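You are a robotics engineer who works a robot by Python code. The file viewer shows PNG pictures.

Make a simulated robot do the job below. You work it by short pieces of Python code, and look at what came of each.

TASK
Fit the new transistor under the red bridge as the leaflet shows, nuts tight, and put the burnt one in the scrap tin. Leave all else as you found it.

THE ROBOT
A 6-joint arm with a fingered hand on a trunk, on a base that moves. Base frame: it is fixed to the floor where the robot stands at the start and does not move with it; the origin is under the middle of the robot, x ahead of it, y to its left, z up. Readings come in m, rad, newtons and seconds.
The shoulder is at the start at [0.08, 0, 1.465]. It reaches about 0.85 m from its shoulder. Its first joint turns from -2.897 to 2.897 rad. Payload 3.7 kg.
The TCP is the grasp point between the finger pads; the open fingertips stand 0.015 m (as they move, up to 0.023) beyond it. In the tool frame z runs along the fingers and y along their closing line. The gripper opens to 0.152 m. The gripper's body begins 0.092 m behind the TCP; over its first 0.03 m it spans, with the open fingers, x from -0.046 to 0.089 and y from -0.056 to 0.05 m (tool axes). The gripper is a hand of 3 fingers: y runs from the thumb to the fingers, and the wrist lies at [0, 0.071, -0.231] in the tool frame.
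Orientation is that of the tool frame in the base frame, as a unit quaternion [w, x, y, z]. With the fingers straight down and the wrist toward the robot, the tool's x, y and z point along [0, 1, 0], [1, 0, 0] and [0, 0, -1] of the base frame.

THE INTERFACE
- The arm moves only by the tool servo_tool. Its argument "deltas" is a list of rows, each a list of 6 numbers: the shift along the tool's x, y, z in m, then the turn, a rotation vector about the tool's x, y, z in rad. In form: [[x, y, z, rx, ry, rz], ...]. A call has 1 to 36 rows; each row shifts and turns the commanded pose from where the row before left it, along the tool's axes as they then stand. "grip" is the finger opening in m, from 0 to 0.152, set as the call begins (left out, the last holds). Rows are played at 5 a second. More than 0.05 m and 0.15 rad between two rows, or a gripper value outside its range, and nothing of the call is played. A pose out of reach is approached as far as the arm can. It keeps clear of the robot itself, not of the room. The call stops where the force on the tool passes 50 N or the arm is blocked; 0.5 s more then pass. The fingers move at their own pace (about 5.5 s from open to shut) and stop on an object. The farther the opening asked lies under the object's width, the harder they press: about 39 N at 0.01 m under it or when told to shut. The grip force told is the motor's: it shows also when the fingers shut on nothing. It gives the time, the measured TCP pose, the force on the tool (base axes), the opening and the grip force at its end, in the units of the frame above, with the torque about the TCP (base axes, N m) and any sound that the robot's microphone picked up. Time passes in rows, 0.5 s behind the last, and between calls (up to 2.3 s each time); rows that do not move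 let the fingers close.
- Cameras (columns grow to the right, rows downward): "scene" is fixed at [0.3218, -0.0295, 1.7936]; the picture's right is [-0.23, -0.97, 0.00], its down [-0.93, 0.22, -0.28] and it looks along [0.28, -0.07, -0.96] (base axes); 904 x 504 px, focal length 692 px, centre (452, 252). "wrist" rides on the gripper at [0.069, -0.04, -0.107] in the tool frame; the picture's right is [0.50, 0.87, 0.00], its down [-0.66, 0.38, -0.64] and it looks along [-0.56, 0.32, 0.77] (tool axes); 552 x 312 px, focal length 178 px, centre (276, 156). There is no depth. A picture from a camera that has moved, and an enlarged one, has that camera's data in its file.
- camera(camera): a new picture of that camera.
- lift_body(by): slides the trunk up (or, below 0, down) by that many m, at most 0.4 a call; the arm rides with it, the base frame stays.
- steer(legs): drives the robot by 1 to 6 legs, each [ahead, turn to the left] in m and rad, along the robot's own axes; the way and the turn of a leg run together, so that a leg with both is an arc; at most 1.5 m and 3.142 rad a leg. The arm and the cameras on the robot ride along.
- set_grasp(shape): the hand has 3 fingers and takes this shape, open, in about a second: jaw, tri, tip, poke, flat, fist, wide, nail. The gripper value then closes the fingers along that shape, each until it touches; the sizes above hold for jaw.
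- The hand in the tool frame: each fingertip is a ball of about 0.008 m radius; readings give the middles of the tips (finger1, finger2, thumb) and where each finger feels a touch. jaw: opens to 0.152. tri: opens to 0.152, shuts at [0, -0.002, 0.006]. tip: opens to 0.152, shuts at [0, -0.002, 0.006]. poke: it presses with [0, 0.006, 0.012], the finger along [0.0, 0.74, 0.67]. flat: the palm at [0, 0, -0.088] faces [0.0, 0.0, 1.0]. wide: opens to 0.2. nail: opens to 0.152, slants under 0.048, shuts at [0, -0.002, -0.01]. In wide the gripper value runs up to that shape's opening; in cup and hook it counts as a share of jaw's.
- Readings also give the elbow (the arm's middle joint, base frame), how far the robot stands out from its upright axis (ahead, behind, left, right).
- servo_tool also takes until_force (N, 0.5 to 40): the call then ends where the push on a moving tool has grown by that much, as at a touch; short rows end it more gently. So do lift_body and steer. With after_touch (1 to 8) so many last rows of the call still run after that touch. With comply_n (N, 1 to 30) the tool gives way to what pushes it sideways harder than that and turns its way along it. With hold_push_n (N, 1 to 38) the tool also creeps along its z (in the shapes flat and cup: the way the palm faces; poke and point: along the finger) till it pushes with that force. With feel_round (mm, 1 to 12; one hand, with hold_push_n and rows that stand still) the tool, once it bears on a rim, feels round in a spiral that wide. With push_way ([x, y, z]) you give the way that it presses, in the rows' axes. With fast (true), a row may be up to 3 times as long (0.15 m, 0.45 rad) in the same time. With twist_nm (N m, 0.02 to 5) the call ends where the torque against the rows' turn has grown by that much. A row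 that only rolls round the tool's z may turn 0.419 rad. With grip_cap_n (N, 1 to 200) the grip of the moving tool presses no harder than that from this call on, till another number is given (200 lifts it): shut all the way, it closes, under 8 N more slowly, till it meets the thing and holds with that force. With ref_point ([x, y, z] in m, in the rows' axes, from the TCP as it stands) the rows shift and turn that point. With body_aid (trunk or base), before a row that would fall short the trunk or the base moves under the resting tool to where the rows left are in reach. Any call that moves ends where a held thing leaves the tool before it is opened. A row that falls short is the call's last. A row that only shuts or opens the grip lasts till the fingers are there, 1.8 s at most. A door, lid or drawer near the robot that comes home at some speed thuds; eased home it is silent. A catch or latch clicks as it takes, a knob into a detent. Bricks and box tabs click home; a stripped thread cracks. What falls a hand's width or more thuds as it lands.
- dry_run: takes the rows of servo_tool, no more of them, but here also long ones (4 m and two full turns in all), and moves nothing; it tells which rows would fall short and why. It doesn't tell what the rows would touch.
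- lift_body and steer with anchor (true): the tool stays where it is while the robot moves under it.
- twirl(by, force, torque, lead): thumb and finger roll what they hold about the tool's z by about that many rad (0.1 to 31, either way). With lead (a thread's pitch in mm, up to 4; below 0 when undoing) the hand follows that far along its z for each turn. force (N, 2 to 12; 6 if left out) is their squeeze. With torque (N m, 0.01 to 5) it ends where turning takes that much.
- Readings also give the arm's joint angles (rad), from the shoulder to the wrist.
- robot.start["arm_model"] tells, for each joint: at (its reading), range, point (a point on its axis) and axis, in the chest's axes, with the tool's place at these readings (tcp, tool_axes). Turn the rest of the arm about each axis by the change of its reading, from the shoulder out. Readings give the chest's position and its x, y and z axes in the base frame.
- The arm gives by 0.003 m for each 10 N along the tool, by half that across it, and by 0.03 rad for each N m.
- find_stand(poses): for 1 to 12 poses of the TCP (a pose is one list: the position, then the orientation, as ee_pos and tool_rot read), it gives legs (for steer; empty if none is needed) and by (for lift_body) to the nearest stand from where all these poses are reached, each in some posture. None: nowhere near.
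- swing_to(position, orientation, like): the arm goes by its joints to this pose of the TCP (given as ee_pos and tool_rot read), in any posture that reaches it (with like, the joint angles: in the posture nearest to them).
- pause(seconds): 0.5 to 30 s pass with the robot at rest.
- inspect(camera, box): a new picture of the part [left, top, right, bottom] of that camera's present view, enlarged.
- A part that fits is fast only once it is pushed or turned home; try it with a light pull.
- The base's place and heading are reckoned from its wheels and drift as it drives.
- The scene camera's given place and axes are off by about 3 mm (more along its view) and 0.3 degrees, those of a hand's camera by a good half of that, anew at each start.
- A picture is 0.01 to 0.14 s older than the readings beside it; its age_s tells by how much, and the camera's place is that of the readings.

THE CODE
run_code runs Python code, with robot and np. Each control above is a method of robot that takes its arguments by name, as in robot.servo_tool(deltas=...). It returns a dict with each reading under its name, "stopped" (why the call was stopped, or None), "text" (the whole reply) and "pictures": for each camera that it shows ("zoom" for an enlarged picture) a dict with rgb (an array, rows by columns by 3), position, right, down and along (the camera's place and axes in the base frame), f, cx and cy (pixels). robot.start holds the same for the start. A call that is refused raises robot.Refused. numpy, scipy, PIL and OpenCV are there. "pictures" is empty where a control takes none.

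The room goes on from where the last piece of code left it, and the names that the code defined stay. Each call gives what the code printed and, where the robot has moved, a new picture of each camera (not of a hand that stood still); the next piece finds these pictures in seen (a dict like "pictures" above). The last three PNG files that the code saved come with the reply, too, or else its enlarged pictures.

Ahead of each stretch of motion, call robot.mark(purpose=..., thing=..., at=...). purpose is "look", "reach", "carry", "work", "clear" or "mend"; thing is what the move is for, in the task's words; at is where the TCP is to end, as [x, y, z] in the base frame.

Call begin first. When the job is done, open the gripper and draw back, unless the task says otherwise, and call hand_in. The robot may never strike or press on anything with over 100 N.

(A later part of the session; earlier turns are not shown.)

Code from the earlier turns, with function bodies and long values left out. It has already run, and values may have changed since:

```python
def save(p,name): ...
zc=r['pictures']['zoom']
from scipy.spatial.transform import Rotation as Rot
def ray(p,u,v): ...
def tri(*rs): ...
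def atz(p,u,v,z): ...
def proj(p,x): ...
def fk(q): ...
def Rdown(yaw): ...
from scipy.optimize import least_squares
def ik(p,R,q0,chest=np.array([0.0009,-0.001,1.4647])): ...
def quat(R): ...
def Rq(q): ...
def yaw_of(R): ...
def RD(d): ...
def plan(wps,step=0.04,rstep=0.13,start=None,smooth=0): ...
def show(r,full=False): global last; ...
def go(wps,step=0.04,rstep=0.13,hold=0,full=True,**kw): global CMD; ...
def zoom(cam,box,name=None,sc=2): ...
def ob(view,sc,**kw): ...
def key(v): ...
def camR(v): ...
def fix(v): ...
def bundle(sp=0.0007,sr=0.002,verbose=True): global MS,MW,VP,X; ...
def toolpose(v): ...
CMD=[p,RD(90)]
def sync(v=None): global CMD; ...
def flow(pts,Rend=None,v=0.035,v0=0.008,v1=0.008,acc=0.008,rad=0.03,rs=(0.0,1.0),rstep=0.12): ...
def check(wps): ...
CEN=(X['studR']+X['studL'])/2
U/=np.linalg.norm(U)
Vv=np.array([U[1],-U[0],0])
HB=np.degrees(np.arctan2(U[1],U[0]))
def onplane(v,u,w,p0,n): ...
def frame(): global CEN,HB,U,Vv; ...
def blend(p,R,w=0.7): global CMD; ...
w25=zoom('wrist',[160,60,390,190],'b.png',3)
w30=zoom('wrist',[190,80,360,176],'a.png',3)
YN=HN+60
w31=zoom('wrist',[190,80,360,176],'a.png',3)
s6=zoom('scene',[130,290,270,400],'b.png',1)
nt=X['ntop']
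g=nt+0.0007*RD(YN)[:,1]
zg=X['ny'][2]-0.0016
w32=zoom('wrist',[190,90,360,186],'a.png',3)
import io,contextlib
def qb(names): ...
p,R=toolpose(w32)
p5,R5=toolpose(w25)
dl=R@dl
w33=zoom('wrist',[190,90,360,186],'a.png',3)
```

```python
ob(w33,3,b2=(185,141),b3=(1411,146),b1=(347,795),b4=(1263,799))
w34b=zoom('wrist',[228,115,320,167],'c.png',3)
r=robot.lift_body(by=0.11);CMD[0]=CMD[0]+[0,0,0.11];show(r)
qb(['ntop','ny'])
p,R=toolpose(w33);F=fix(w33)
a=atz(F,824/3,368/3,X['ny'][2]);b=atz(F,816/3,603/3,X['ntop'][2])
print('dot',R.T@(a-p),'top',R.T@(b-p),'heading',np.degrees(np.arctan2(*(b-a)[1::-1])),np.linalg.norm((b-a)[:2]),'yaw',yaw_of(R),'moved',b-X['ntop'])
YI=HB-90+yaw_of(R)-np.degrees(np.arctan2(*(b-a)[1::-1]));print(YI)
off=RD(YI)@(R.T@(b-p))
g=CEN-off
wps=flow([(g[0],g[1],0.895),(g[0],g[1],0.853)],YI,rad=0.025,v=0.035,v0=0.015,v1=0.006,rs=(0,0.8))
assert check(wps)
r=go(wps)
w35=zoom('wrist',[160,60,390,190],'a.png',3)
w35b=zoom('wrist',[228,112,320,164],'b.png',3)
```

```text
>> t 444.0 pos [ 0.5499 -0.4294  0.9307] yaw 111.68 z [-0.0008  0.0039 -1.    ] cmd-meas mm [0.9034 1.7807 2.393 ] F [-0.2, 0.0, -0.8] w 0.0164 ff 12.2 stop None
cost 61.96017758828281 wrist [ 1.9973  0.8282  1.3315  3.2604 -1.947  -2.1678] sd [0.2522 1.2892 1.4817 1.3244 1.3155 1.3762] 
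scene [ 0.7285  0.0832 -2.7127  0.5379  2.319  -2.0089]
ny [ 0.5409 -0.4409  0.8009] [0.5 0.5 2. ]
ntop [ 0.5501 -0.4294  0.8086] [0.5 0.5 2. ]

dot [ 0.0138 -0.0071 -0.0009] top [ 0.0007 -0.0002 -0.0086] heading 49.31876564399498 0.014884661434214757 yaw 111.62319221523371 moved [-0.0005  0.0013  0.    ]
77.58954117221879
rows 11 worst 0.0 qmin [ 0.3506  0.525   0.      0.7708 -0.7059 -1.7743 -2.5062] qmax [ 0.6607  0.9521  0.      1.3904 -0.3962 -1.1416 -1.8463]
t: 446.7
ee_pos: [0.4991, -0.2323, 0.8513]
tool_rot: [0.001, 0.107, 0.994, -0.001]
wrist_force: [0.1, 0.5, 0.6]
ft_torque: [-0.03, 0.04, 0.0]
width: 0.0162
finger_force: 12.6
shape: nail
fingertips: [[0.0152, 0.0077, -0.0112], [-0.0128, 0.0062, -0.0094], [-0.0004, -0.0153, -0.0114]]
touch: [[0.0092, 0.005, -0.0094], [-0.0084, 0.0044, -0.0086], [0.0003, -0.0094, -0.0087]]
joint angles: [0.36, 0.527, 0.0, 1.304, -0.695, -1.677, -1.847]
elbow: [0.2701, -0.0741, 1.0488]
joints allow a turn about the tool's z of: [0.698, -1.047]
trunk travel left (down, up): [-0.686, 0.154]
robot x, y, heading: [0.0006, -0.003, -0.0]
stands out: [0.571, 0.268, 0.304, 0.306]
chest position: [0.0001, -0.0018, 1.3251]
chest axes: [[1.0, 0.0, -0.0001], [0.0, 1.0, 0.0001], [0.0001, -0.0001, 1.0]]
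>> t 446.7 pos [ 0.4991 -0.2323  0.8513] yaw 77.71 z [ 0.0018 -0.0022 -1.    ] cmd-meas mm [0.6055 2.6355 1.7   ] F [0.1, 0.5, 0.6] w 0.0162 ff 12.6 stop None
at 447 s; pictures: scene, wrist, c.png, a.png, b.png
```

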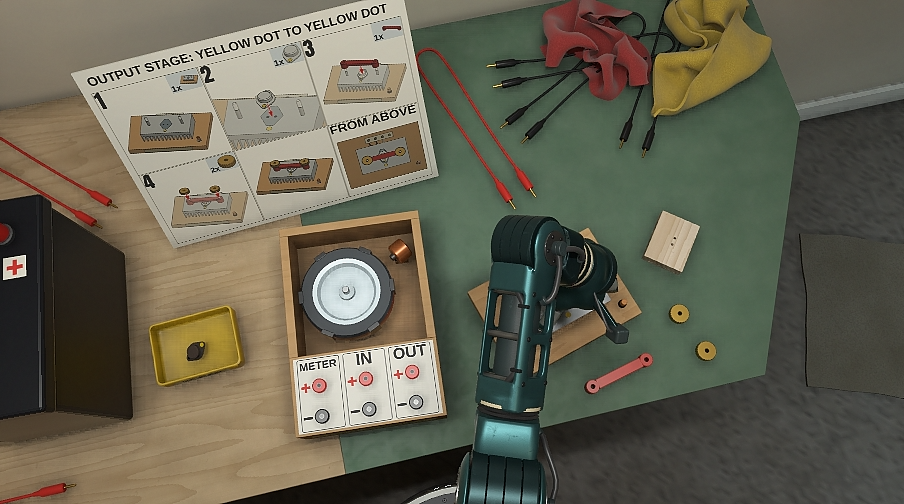

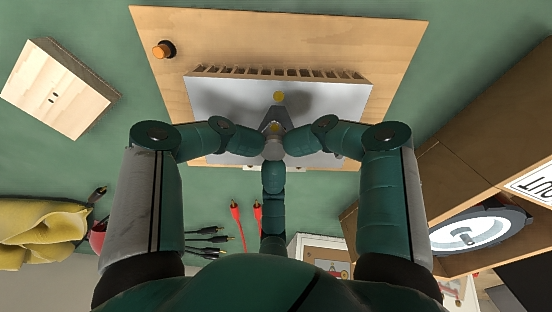

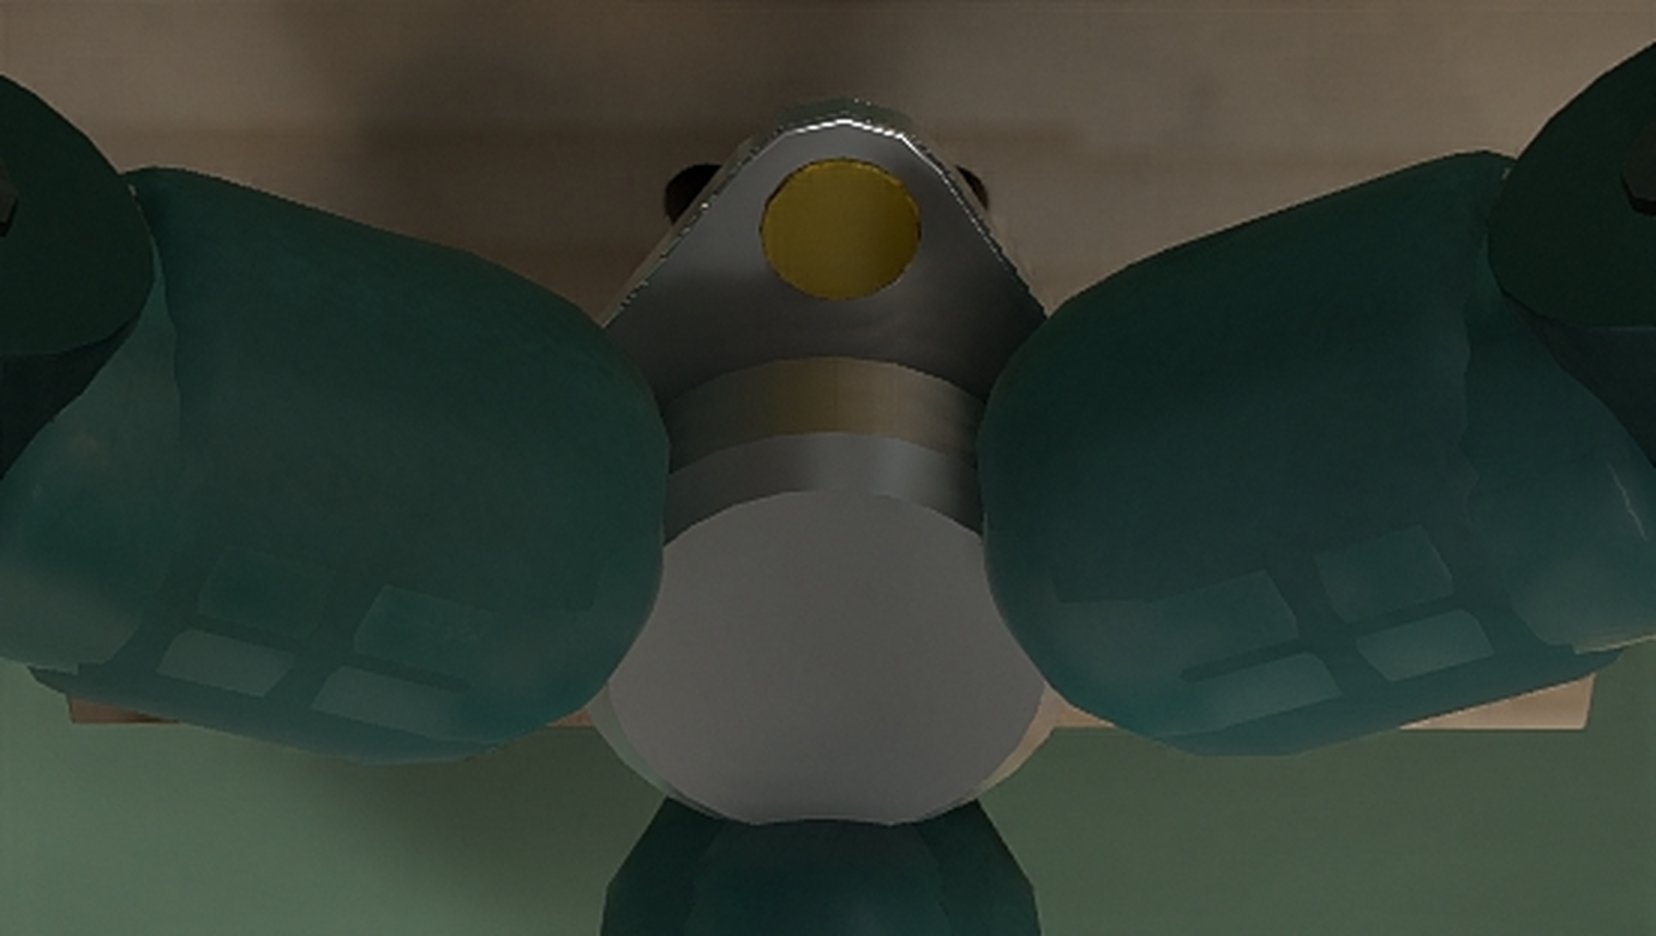

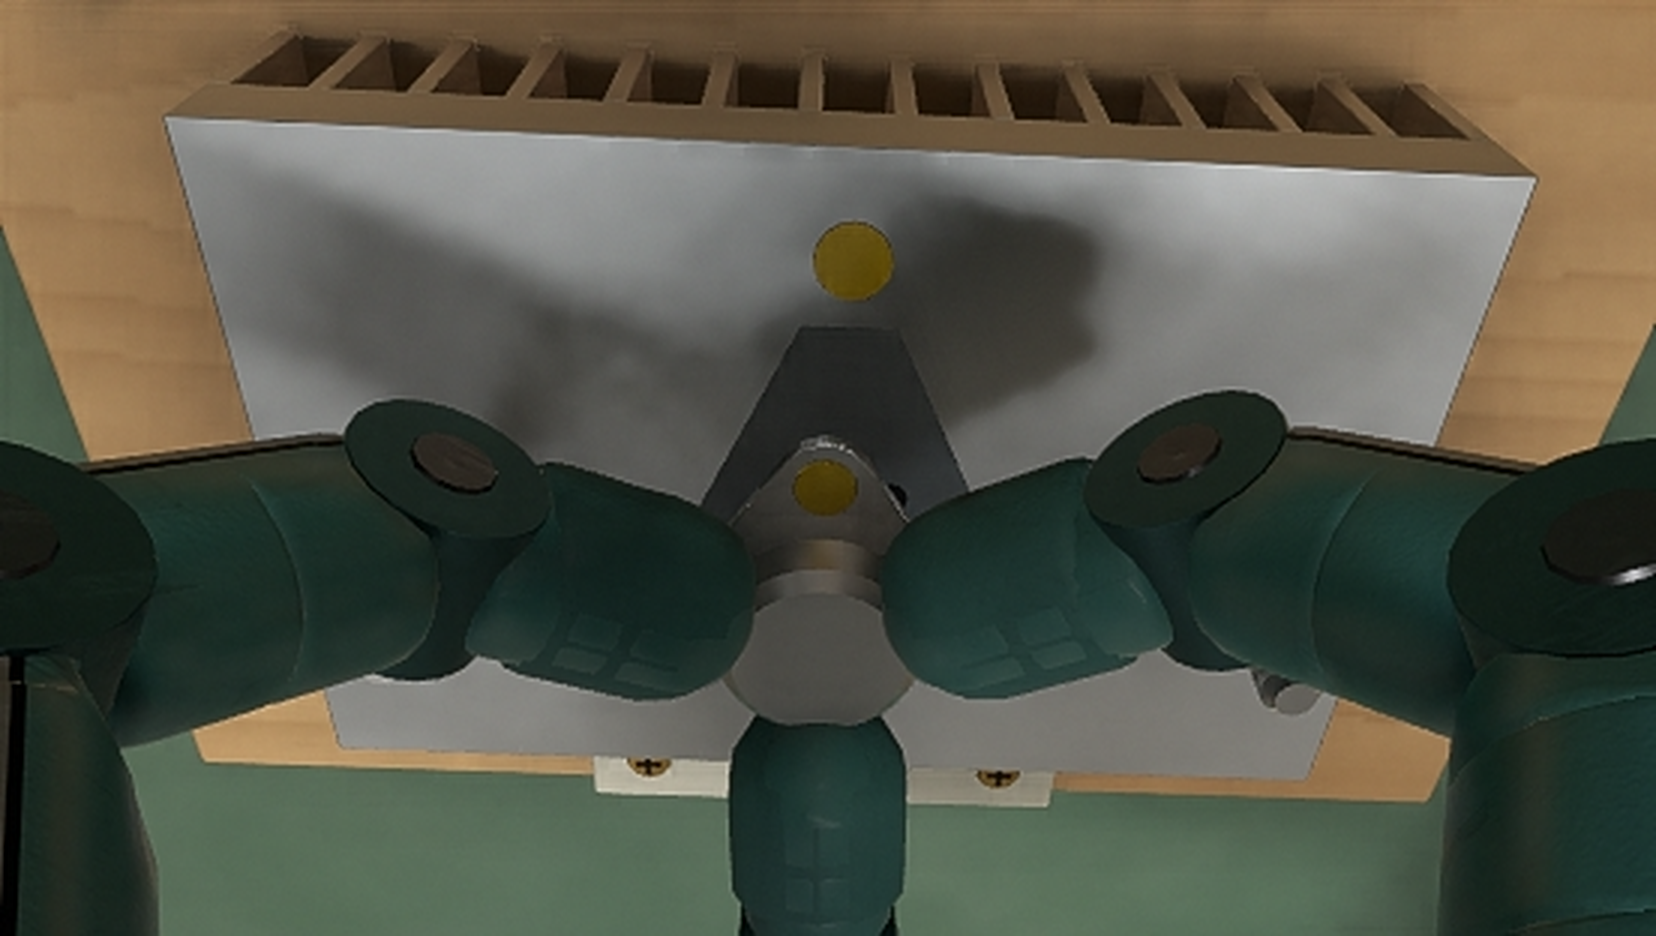

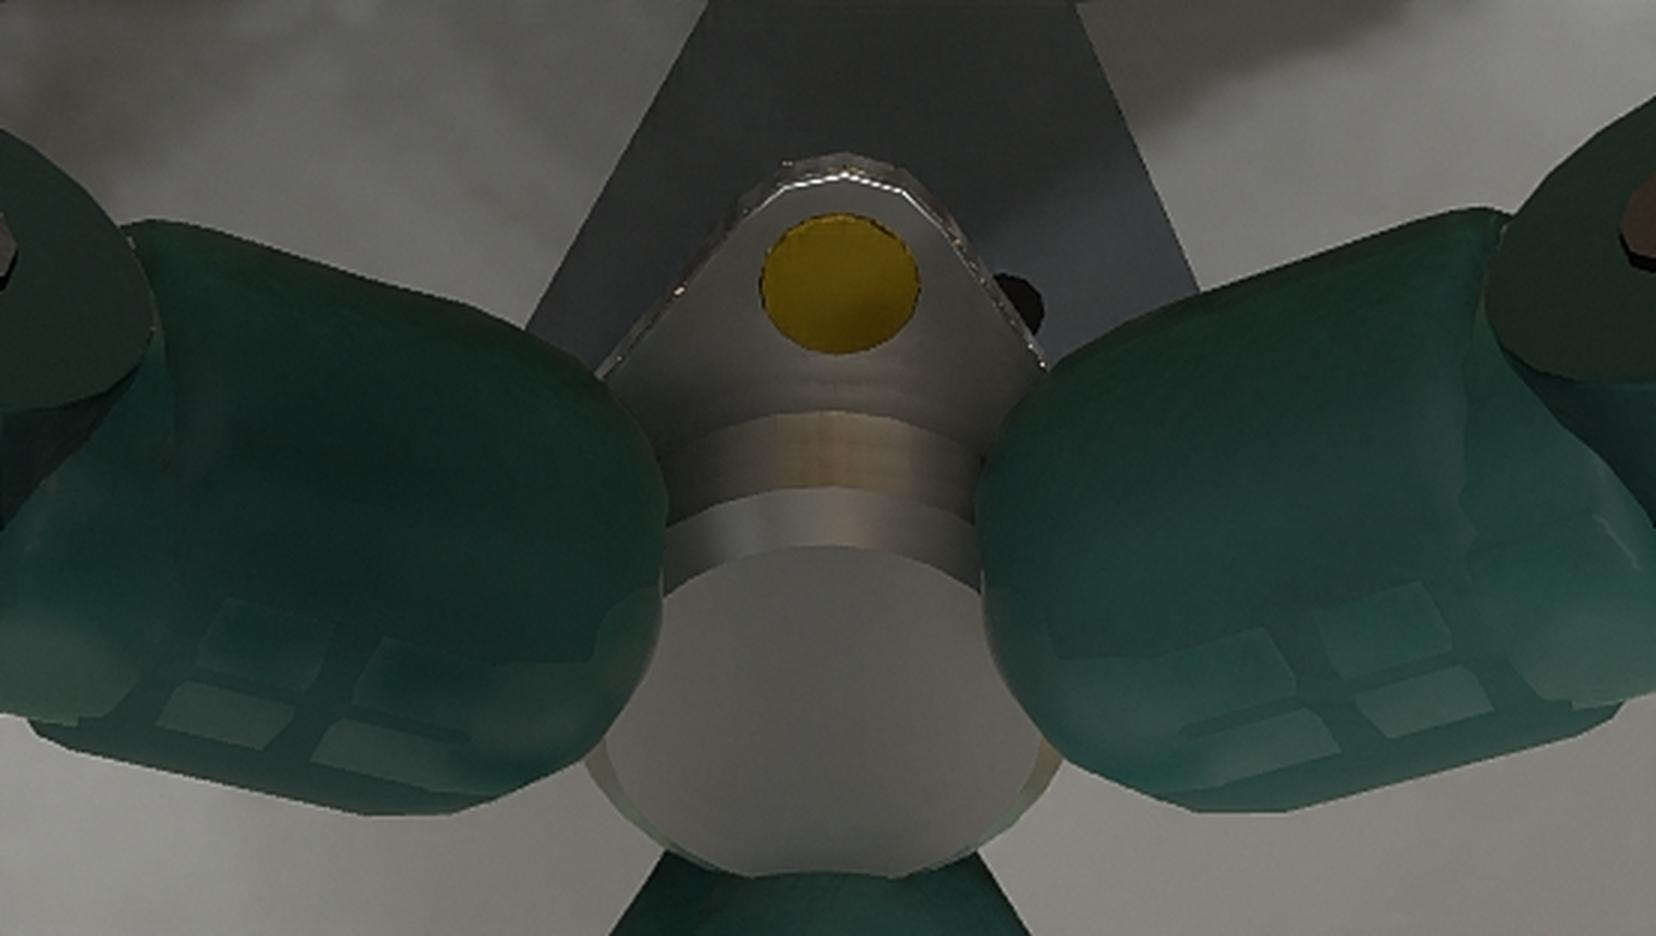

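```python
TOP=R.T@(b-p);DOT=R.T@(a-p)
def pnp(v,sc,sp=0.0015,sr=0.003,**kw):
    """tool pose from known board points in this view"""
    R0=camR(v)
    P=np.array([X[n] for n in kw]);uv=np.array(list(kw.values()))/sc
    def f(e):
        E=e+MW;c=v['position']+R0@E[:3];R=R0@Rot.from_rotvec(E[3:]).as_matrix();d=(P-c)@R
        return np.r_[((d[:,:2]/d[:,2:]*v['f']+[v['cx'],v['cy']]-uv)/0.4).ravel(),e[:3]/sp,e[3:]/sr]
    s=least_squares(f,np.zeros(6),x_scale=1e-3);VP[key(v)]=s.x
    p,R=toolpose(v);print('pnp rms px',np.sqrt(np.mean((s.fun[:-6]*0.4)**2)).round(2),'tool',p,'yaw %.2f'%yaw_of(R),'z',R[:,2],'CMD',CMD[0])
    return p,R
def uvz(x): return np.array([(x-CEN)@U,(x-CEN)@Vv,x[2]-X['dot'][2]])*1000
p,R=pnp(w35,3,dot=(853,261),m3=(801,325),m4=(900,329),cFR=(164,115),cFL=(1538,179),cBR=(340,746),cBL=(1307,779),bBR=(203,761),bBL=(1427,803))
PIN=TOP+[0,0,0.0096+0.010]
def rep(p,R):
    t=uvz(p+R@TOP);d=uvz(p+R@DOT);print('top',t,'dot',d,'axis at pin tips',uvz(p+R@PIN),'yaw err',np.degrees(np.arctan2((t-d)[0],(t-d)[1])))
rep(p,R)
e=CEN-(p+R@PIN);e[2]=0.848-p[2]
r=go([(CMD[0]+e,None,0.002)],full=False,until_force=3)
w36=zoom('wrist',[160,60,390,190],'a.png',3)
```

```text
pnp rms px 0.25 tool [ 0.5004 -0.2316  0.852 ] yaw 77.75 z [ 0.0033 -0.0003 -1.    ] CMD [ 0.4997 -0.2297  0.853 ]
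top [-2.0131  0.1078 27.4985] dot [ -2.0865 -14.7622  19.765 ] axis at pin tips [-2.0351  0.1684  7.8986] yaw err 0.2827947610030958
>> t 447.8 pos [ 0.4986 -0.2305  0.8459] yaw 77.71 z [ 0.0018 -0.0022 -1.    ] cmd-meas mm [0.4066 2.7542 3.0876] F [0.1, -0.1, 0.4] w 0.0165 ff 12.0 stop None
at 448 s; pictures: scene, wrist, a.png
```

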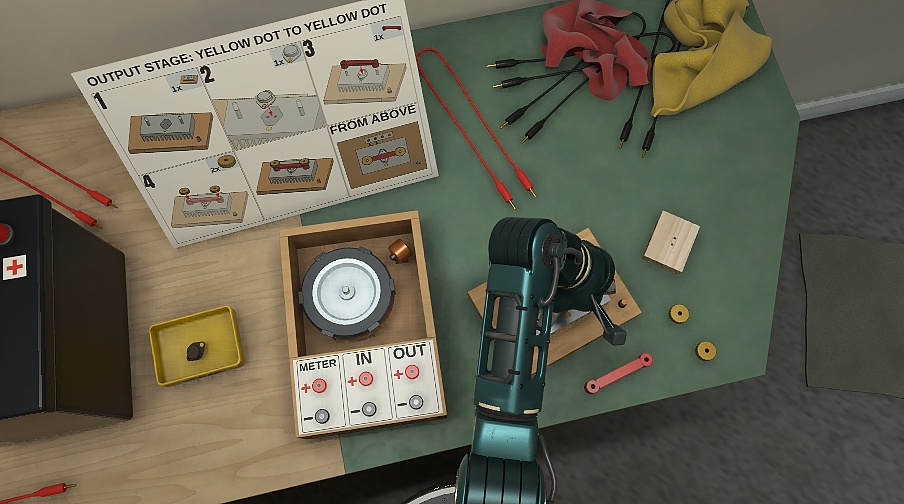

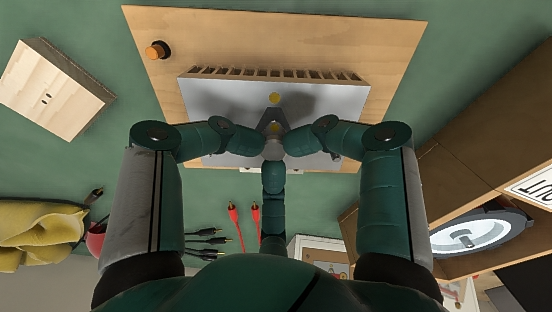

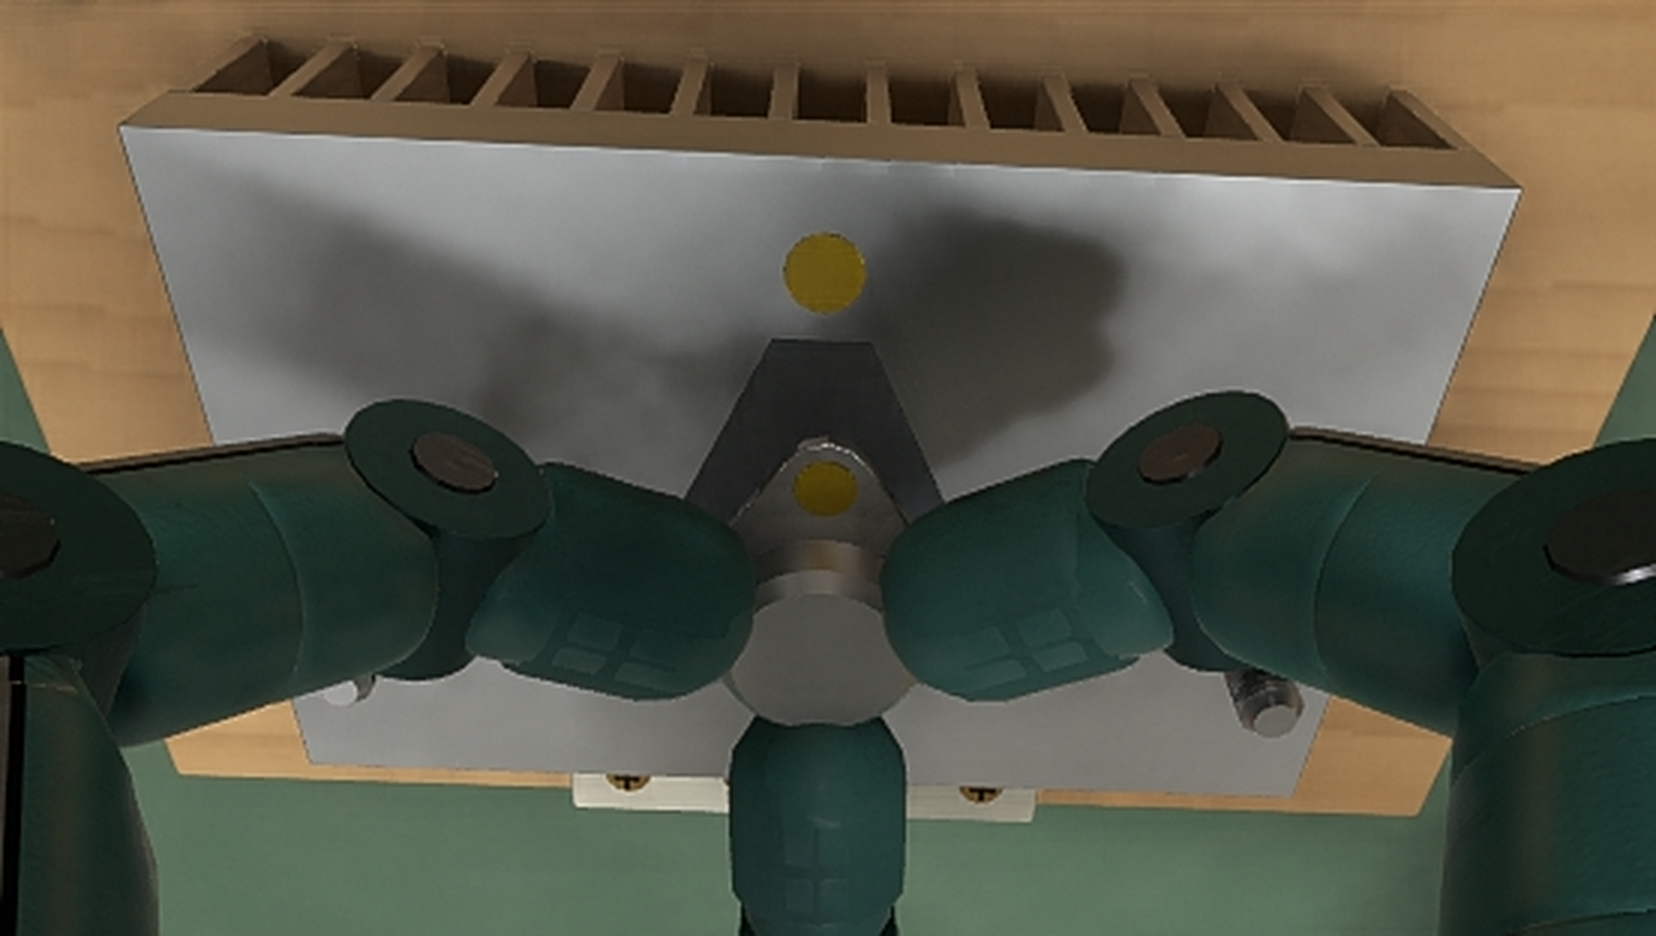

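```python
p,R=pnp(w36,3,dot=(824,273),m3=(772,338),m4=(873,342),cFR=(118,125),cFL=(1523,189),cBR=(310,763),cBL=(1293,796),bBR=(178,773),bBL=(1418,815),studL=(1277,720))
rep(p,R)
e=CEN-(p+R@PIN);e[2]=0
assert np.linalg.norm(e)<0.0008
robot.mark(purpose='work',thing='new transistor',at=[float(p[0]),float(p[1]),0.833])
r=go([(CMD[0]+0.6*e+[0,0,-0.001],None,0.002),(CMD[0]+0.6*e+[0,0,-0.018],None,0.0012)],until_force=4)
w37=zoom('wrist',[160,60,390,190],'a.png',3)
```

```text
pnp rms px 0.21 tool [ 0.4997 -0.2289  0.8487] yaw 77.74 z [ 0.0039  0.0003 -1.    ] CMD [ 0.499  -0.2277  0.849 ]
top [ 0.775   0.1217 24.1457] dot [  0.7072 -14.7427  16.4014] axis at pin tips [0.7616 0.1966 4.5459] yaw err 0.2617028640606029
t: 450.8
ee_pos: [0.4995, -0.229, 0.8374]
tool_rot: [0.002, 0.107, 0.994, -0.001]
wrist_force: [2.3, 0.6, -1.1]
ft_torque: [0.02, -0.04, -0.02]
width: 0.0168
finger_force: 11.6
shape: nail
fingertips: [[0.0152, 0.0077, -0.0112], [-0.0133, 0.0075, -0.0111], [-0.0004, -0.0153, -0.0114]]
touch: [[0.0091, 0.0051, -0.0088], [-0.0092, 0.0054, -0.0072], [0.0014, -0.0103, -0.0087]]
joint angles: [0.354, 0.517, 0.0, 1.274, -0.693, -1.648, -1.817]
elbow: [0.2698, -0.0694, 1.0479]
joints allow a turn about the tool's z of: [0.873, -1.047]
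trunk travel left (down, up): [-0.686, 0.154]
robot x, y, heading: [0.0006, -0.003, -0.0]
stands out: [0.57, 0.268, 0.304, 0.304]
chest position: [0.0006, -0.0018, 1.325]
chest axes: [[1.0, 0.0, -0.0005], [0.0, 1.0, 0.0001], [0.0005, -0.0001, 1.0]]
stopped in row 12: the force on the tool changed by as much as was asked; the commanded pose now lies on the row's line, as far along as the tool got
>> t 450.8 pos [ 0.4995 -0.229   0.8374] yaw 77.71 z [ 0.0038 -0.0024 -1.    ] cmd-meas mm [-0.4867  0.7823 -6.4124] F [2.3, 0.6, -1.1] w 0.0168 ff 11.6 stop stopped in row 12: the force on the tool changed by as much as was asked; the commanded pose now lies on the row's line, as far along as the tool got
at 451 s; pictures: scene, wrist, a.png
```

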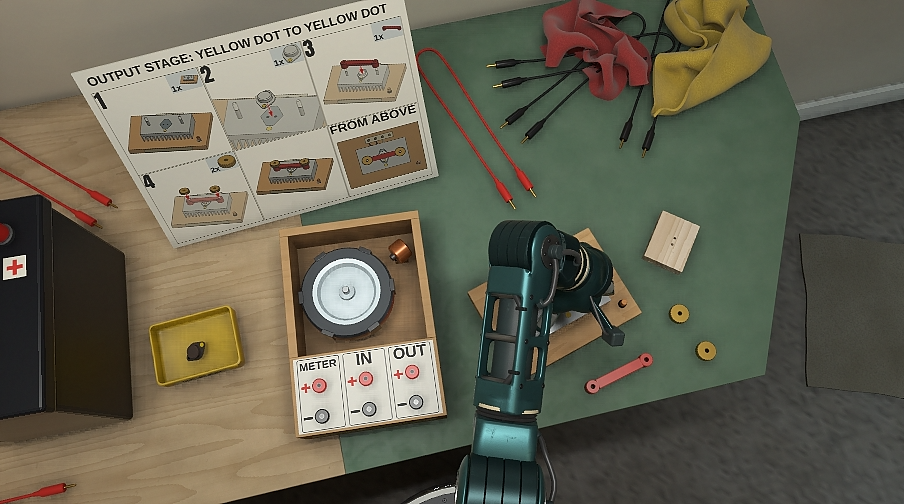

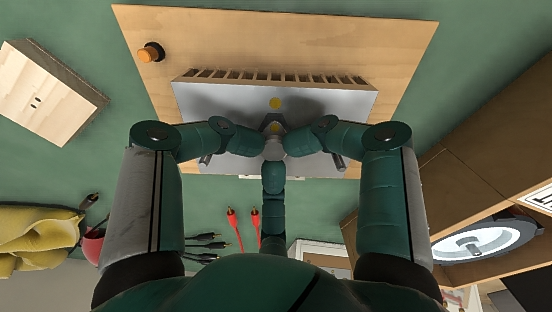

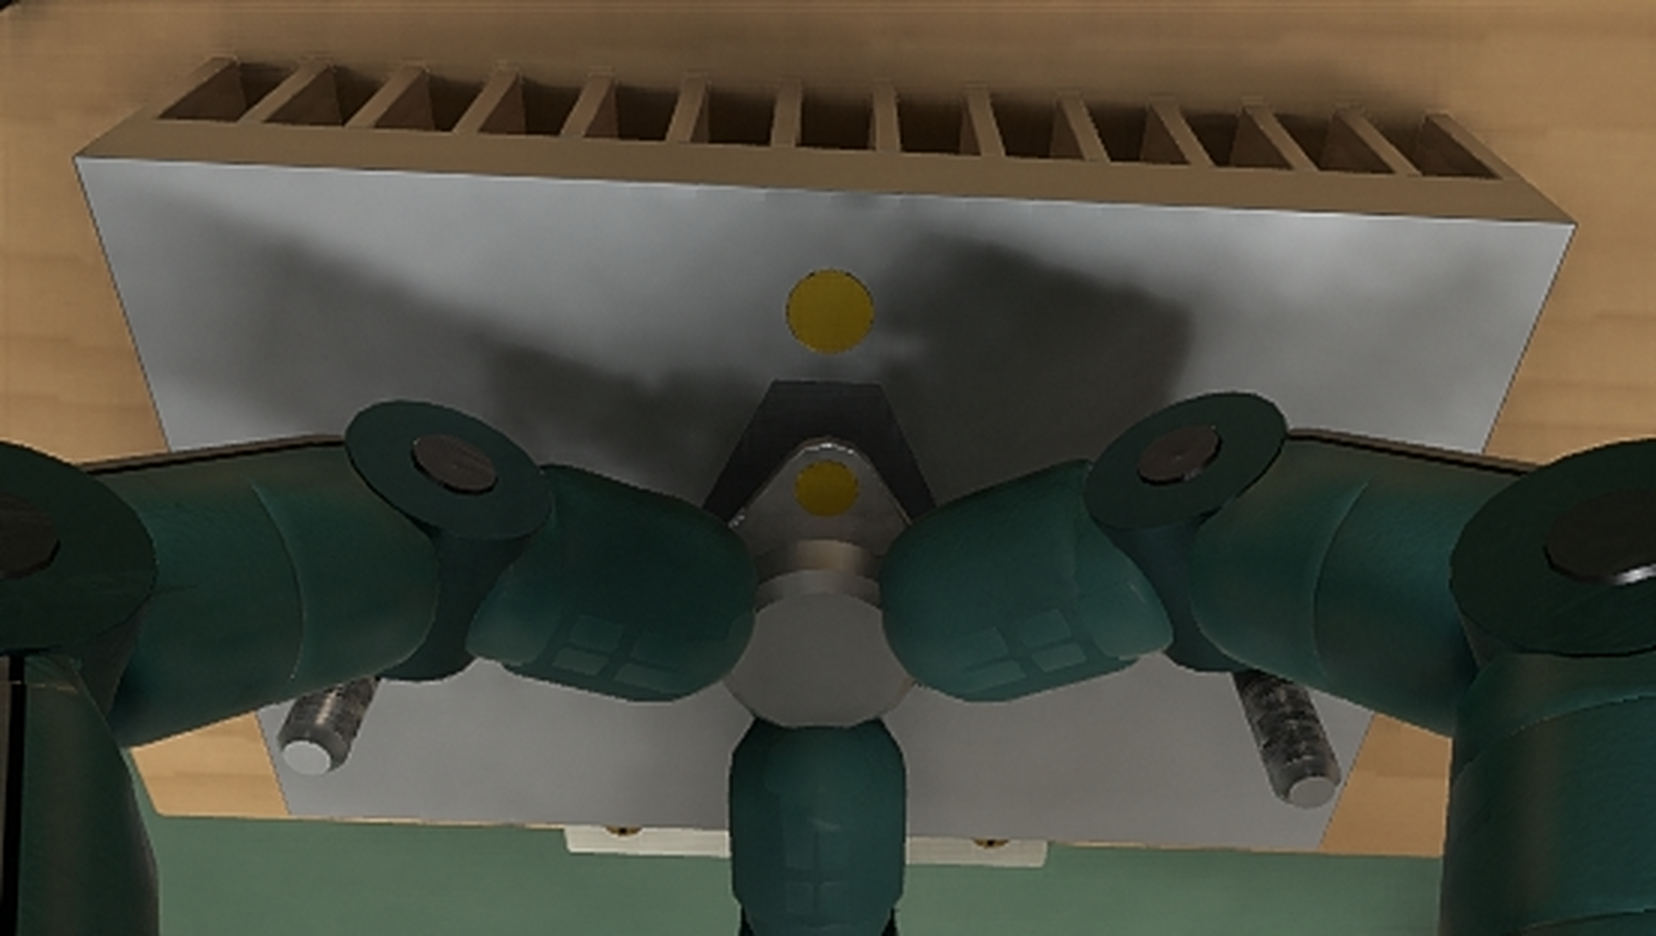

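```python
p,R=pnp(w37,3,dot=(830,311),m3=(774,380),m4=(880,384),cFR=(73,156),cFL=(1578,224),cBR=(290,814),cBL=(1320,849),studL=(1311,792),studR=(307,757))
rep(p,R)
for n,a_,b_ in [('dot',(761,495),(460,251)),('top',(757,681),(418,283))]:
    print(n,tri(ray(fix(w30),a_[0]/3,a_[1]/3),ray(fix(s6),*b_)))
```

```text
pnp rms px 0.13 tool [ 0.5001 -0.2293  0.8389] yaw 77.69 z [ 0.0072 -0.0011 -1.    ] CMD [ 0.5003 -0.2297  0.8385]
top [ 0.2478  0.4521 14.3482] dot [  0.1761 -14.3905   6.5622] axis at pin tips [ 0.1896  0.5822 -5.2512] yaw err 0.27669566927035505
dot (array([0.5544, 0.2817, 0.8039]), [0.0003873800952341431, 0.00038738009523385807])
top (array([0.5472, 0.2954, 0.8055]), [0.0005664611921154197, 0.0005664611921154738])
at 451 s; pictures: none, as the robot has not moved
```

```python
r=go([(CMD[0]+[0,0,-0.010],None,0.001)],until_force=14)
w38=zoom('wrist',[160,60,390,190],'a.png',3)
w38b=zoom('wrist',[228,112,320,164],'b.png',3)
```

```text
t: 453.3
ee_pos: [0.4993, -0.2308, 0.8311]
tool_rot: [0.003, 0.106, 0.994, -0.002]
wrist_force: [1.9, 0.0, 6.1]
ft_torque: [-0.01, 0.01, 0.03]
width: 0.0171
finger_force: 11.7
shape: nail
fingertips: [[0.0152, 0.0077, -0.0112], [-0.0131, 0.0078, -0.0112], [-0.0004, -0.0153, -0.0114]]
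touch: [[0.0096, 0.0049, -0.0071], [-0.0085, 0.0049, -0.0079], [0.001, -0.01, -0.0084]]
joint angles: [0.354, 0.517, 0.0, 1.246, -0.693, -1.625, -1.799]
elbow: [0.2698, -0.0694, 1.0479]
joints allow a turn about the tool's z of: [1.571, -1.047]
trunk travel left (down, up): [-0.686, 0.154]
robot x, y, heading: [0.0006, -0.003, -0.0]
stands out: [0.571, 0.268, 0.304, 0.304]
chest position: [-0.0004, -0.0013, 1.3251]
chest axes: [[1.0, 0.0, 0.0003], [0.0, 1.0, -0.0003], [-0.0003, 0.0003, 1.0]]
heard: snap
>> t 453.3 pos [ 0.4993 -0.2308  0.8311] yaw 77.83 z [ 0.0055 -0.0046 -1.    ] cmd-meas mm [ 0.973   1.1364 -2.6346] F [1.9, 0.0, 6.1] w 0.0171 ff 11.7 stop None
at 453 s; pictures: scene, wrist, a.png, b.png
```

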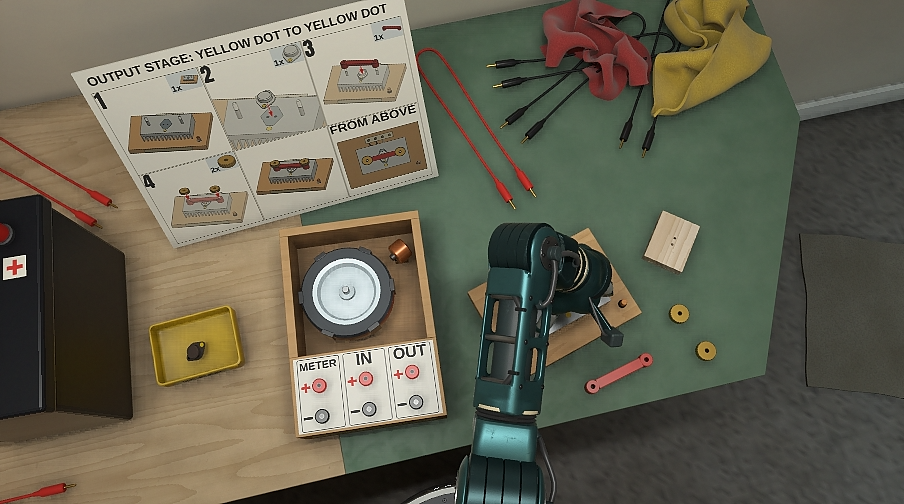

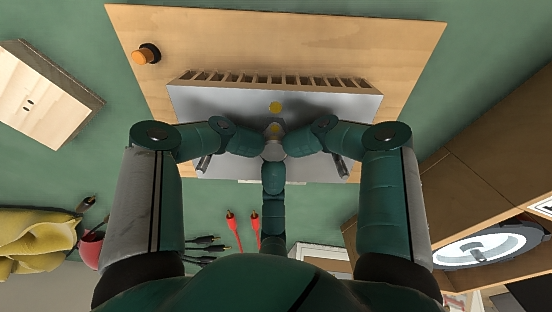

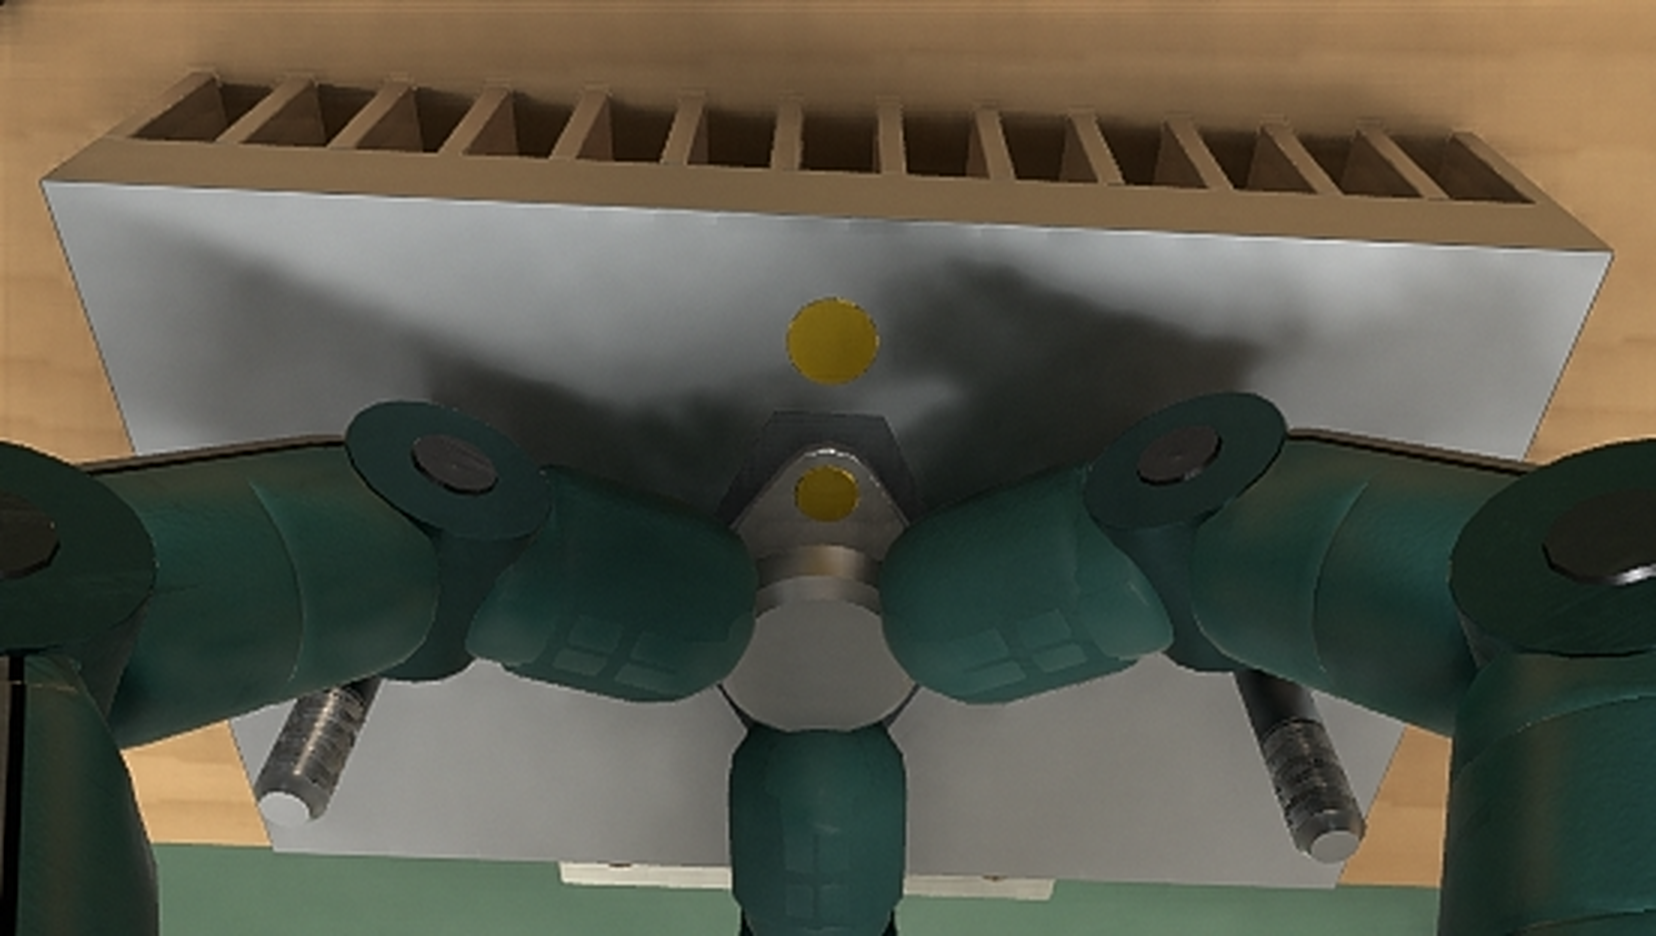

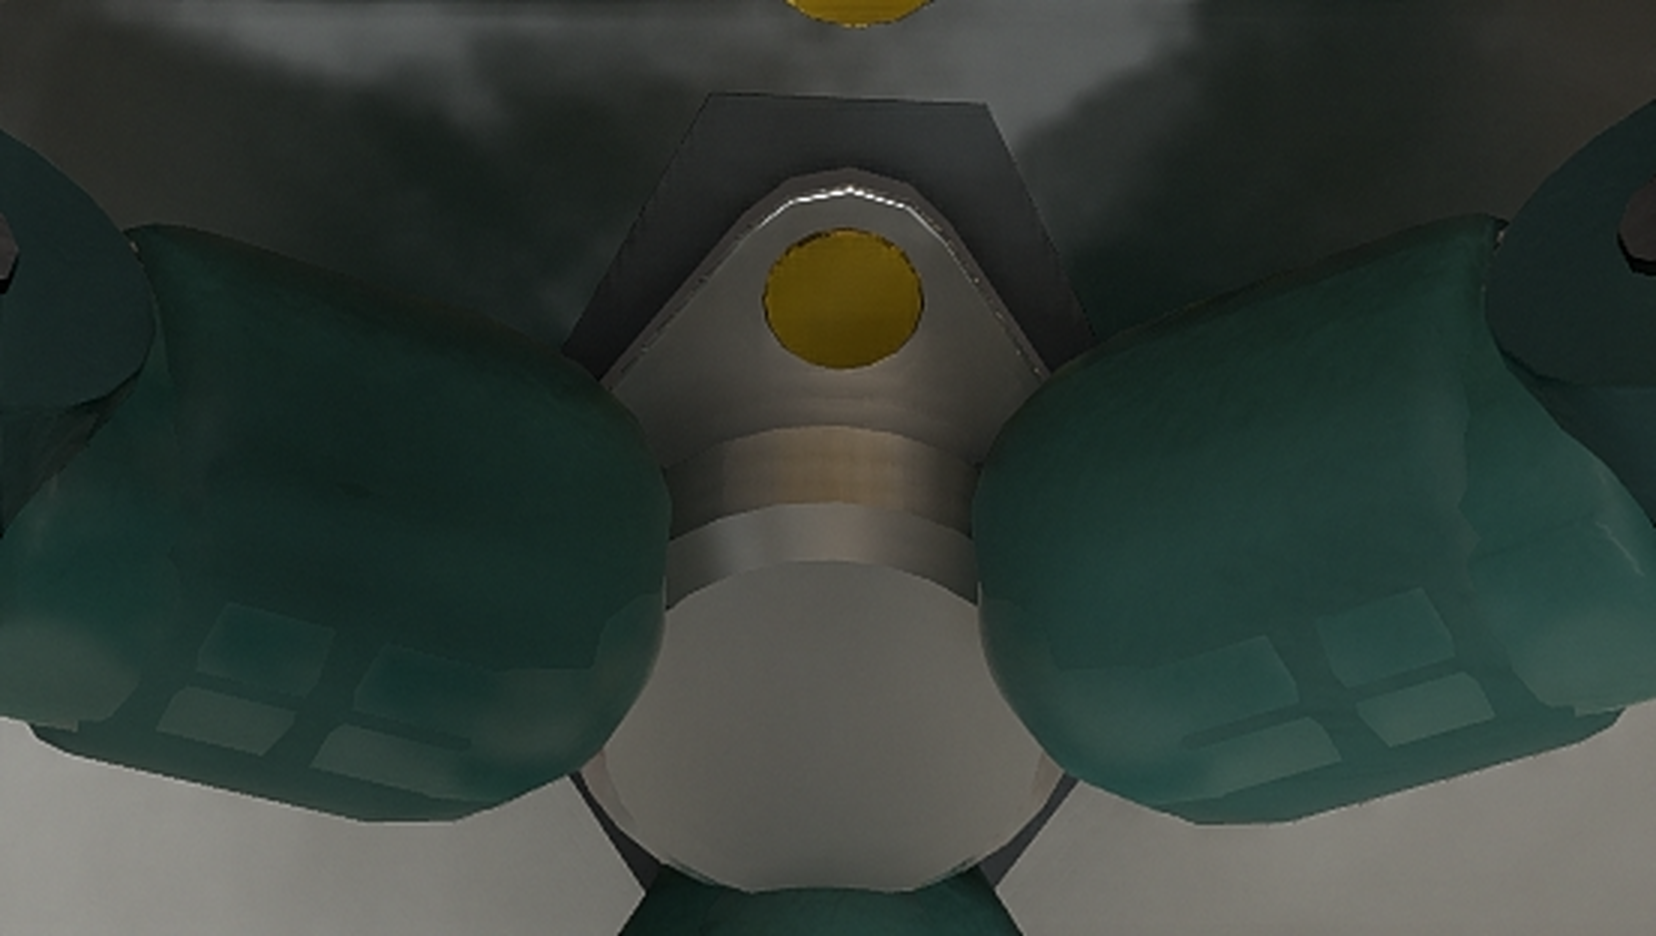

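```python
p,R=pnp(w38,3,dot=(832,341),m3=(775,410),m4=(885,415),cFR=(39,180),cFL=(1615,253),cBR=(274,851),cBL=(1336,888),studL=(1332,847),studR=(285,809))
rep(p,R);print(uvz(atz(fix(w38),827/3,494/3,X['tdot'][2])),uvz(X['tdot']))
r=go([(CMD[0]+[0,0,0.0065],None,0.0015)],hold=3)
w39=zoom('wrist',[160,60,390,190],'a.png',3)
```

```text
pnp rms px 0.3 tool [ 0.5003 -0.2295  0.8325] yaw 77.76 z [ 0.0084 -0.0024 -1.    ] CMD [ 0.5003 -0.2297  0.8285]
top [0.0562 0.5133 7.9796] dot [ -0.0464 -14.3223   0.1806] axis at pin tips [ -0.0322   0.6608 -11.6196] yaw err 0.3964688040303624
[  0.1345 -14.8402   2.1113] [  0.0401 -14.8811   2.1113]
t: 455.4
ee_pos: [0.4989, -0.2314, 0.8326]
tool_rot: [0.0, 0.108, 0.994, 0.0]
wrist_force: [0.6, 0.1, -4.2]
mean force: [2.32, -0.49, -4.0]
ft_torque: [-0.01, 0.01, -0.01]
width: 0.0162
finger_force: 12.4
shape: nail
fingertips: [[0.0152, 0.0077, -0.0112], [-0.0128, 0.008, -0.0095], [-0.0004, -0.0153, -0.0114]]
touch: [[0.0089, 0.005, -0.0086], [-0.0089, 0.0042, -0.0082], [0.0013, -0.0099, -0.0088]]
joint angles: [0.356, 0.515, 0.0, 1.26, -0.693, -1.637, -1.808]
elbow: [0.2687, -0.0681, 1.0455]
joints allow a turn about the tool's z of: [0.873, -1.047]
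trunk travel left (down, up): [-0.686, 0.154]
robot x, y, heading: [0.0006, -0.003, -0.0]
stands out: [0.57, 0.268, 0.304, 0.304]
chest position: [0.0005, -0.0011, 1.3254]
chest axes: [[1.0, 0.0, -0.0008], [0.0, 1.0, 0.0003], [0.0008, -0.0003, 1.0]]
>> t 455.4 pos [ 0.4989 -0.2314  0.8326] yaw 77.60 z [ 0.  0. -1.] cmd-meas mm [1.373  1.7364 2.3654] F [0.6, 0.1, -4.2] w 0.0162 ff 12.4 stop None
at 455 s; pictures: scene, wrist, a.png
```

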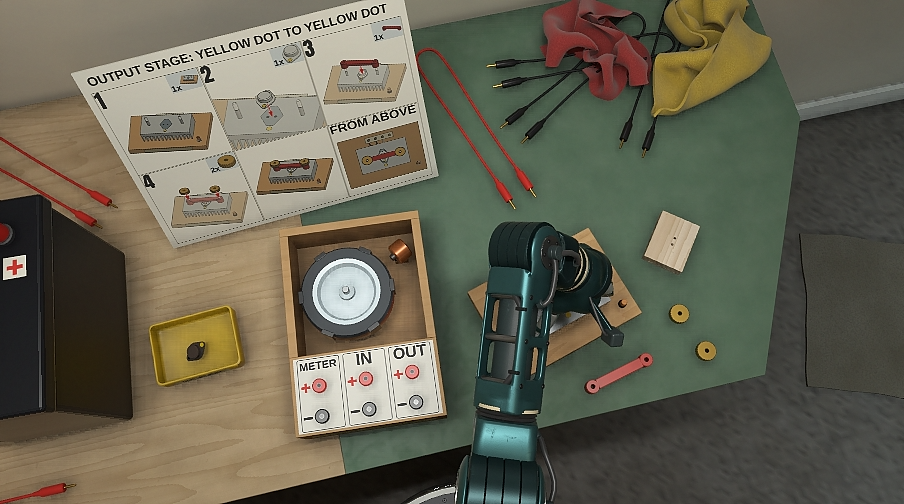

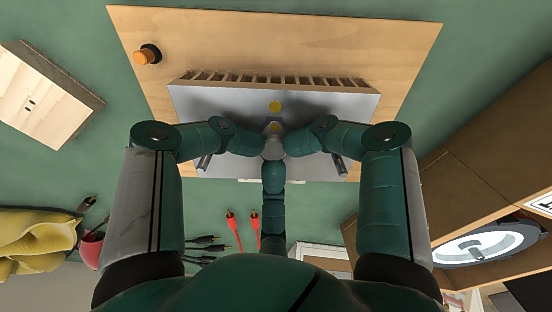

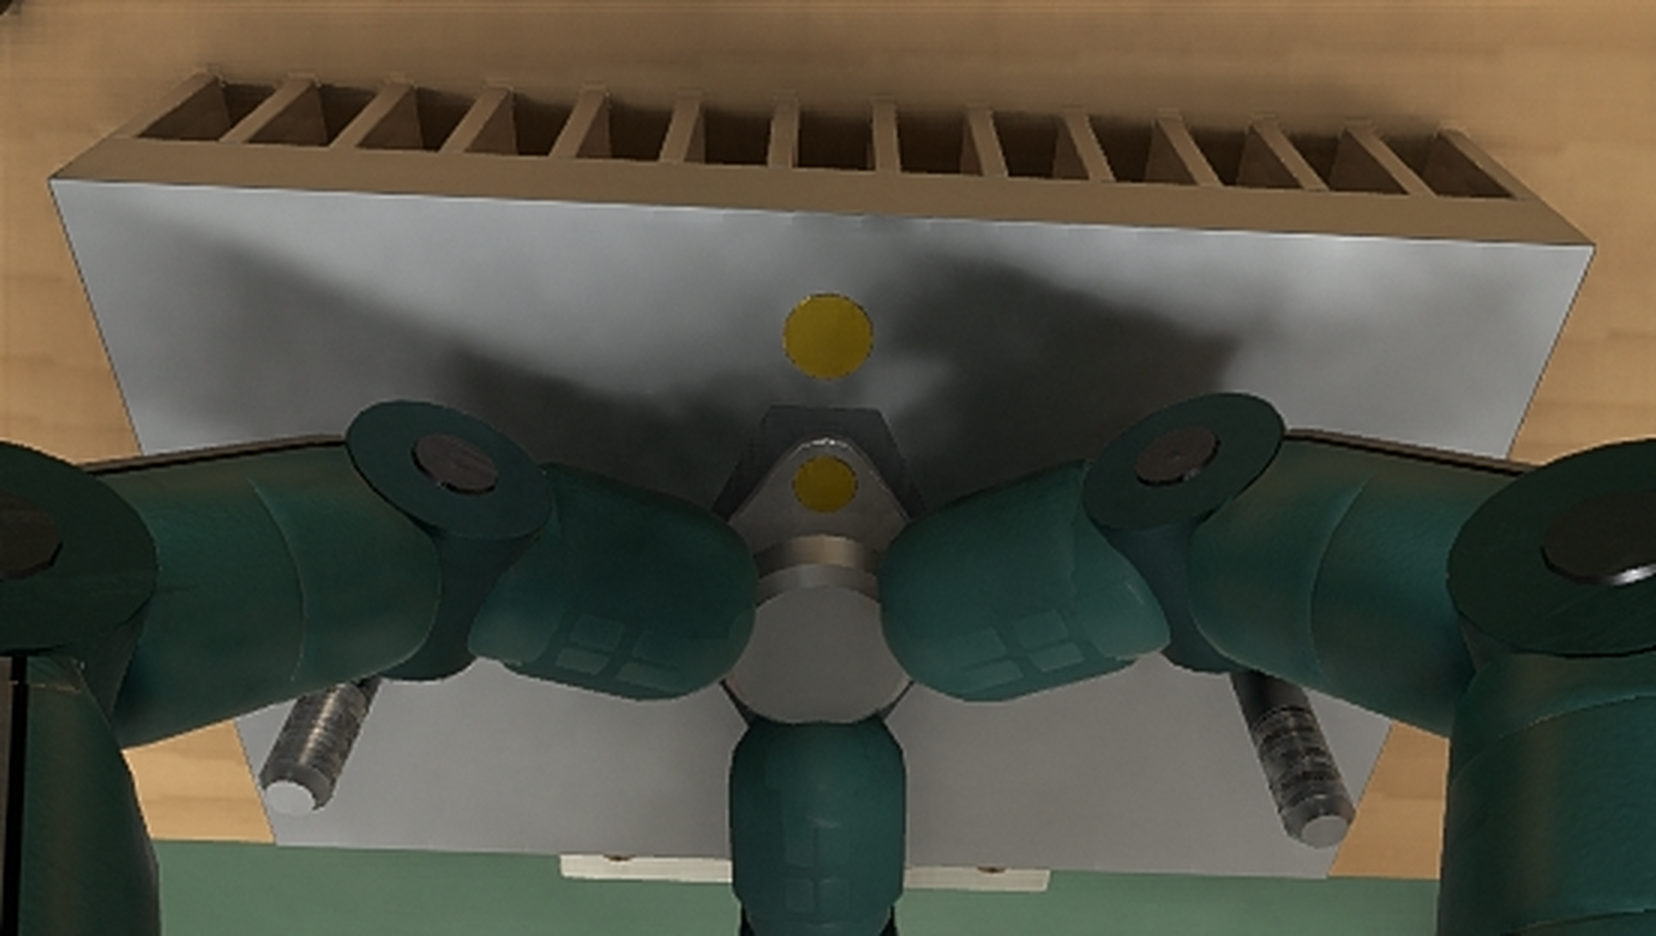

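```python
s7=zoom('scene',[570,335,670,410],'a.png',2)
s8=zoom('scene',[650,295,740,370],'b.png',2)
```

```text
at 455 s; pictures: a.png, b.png
```

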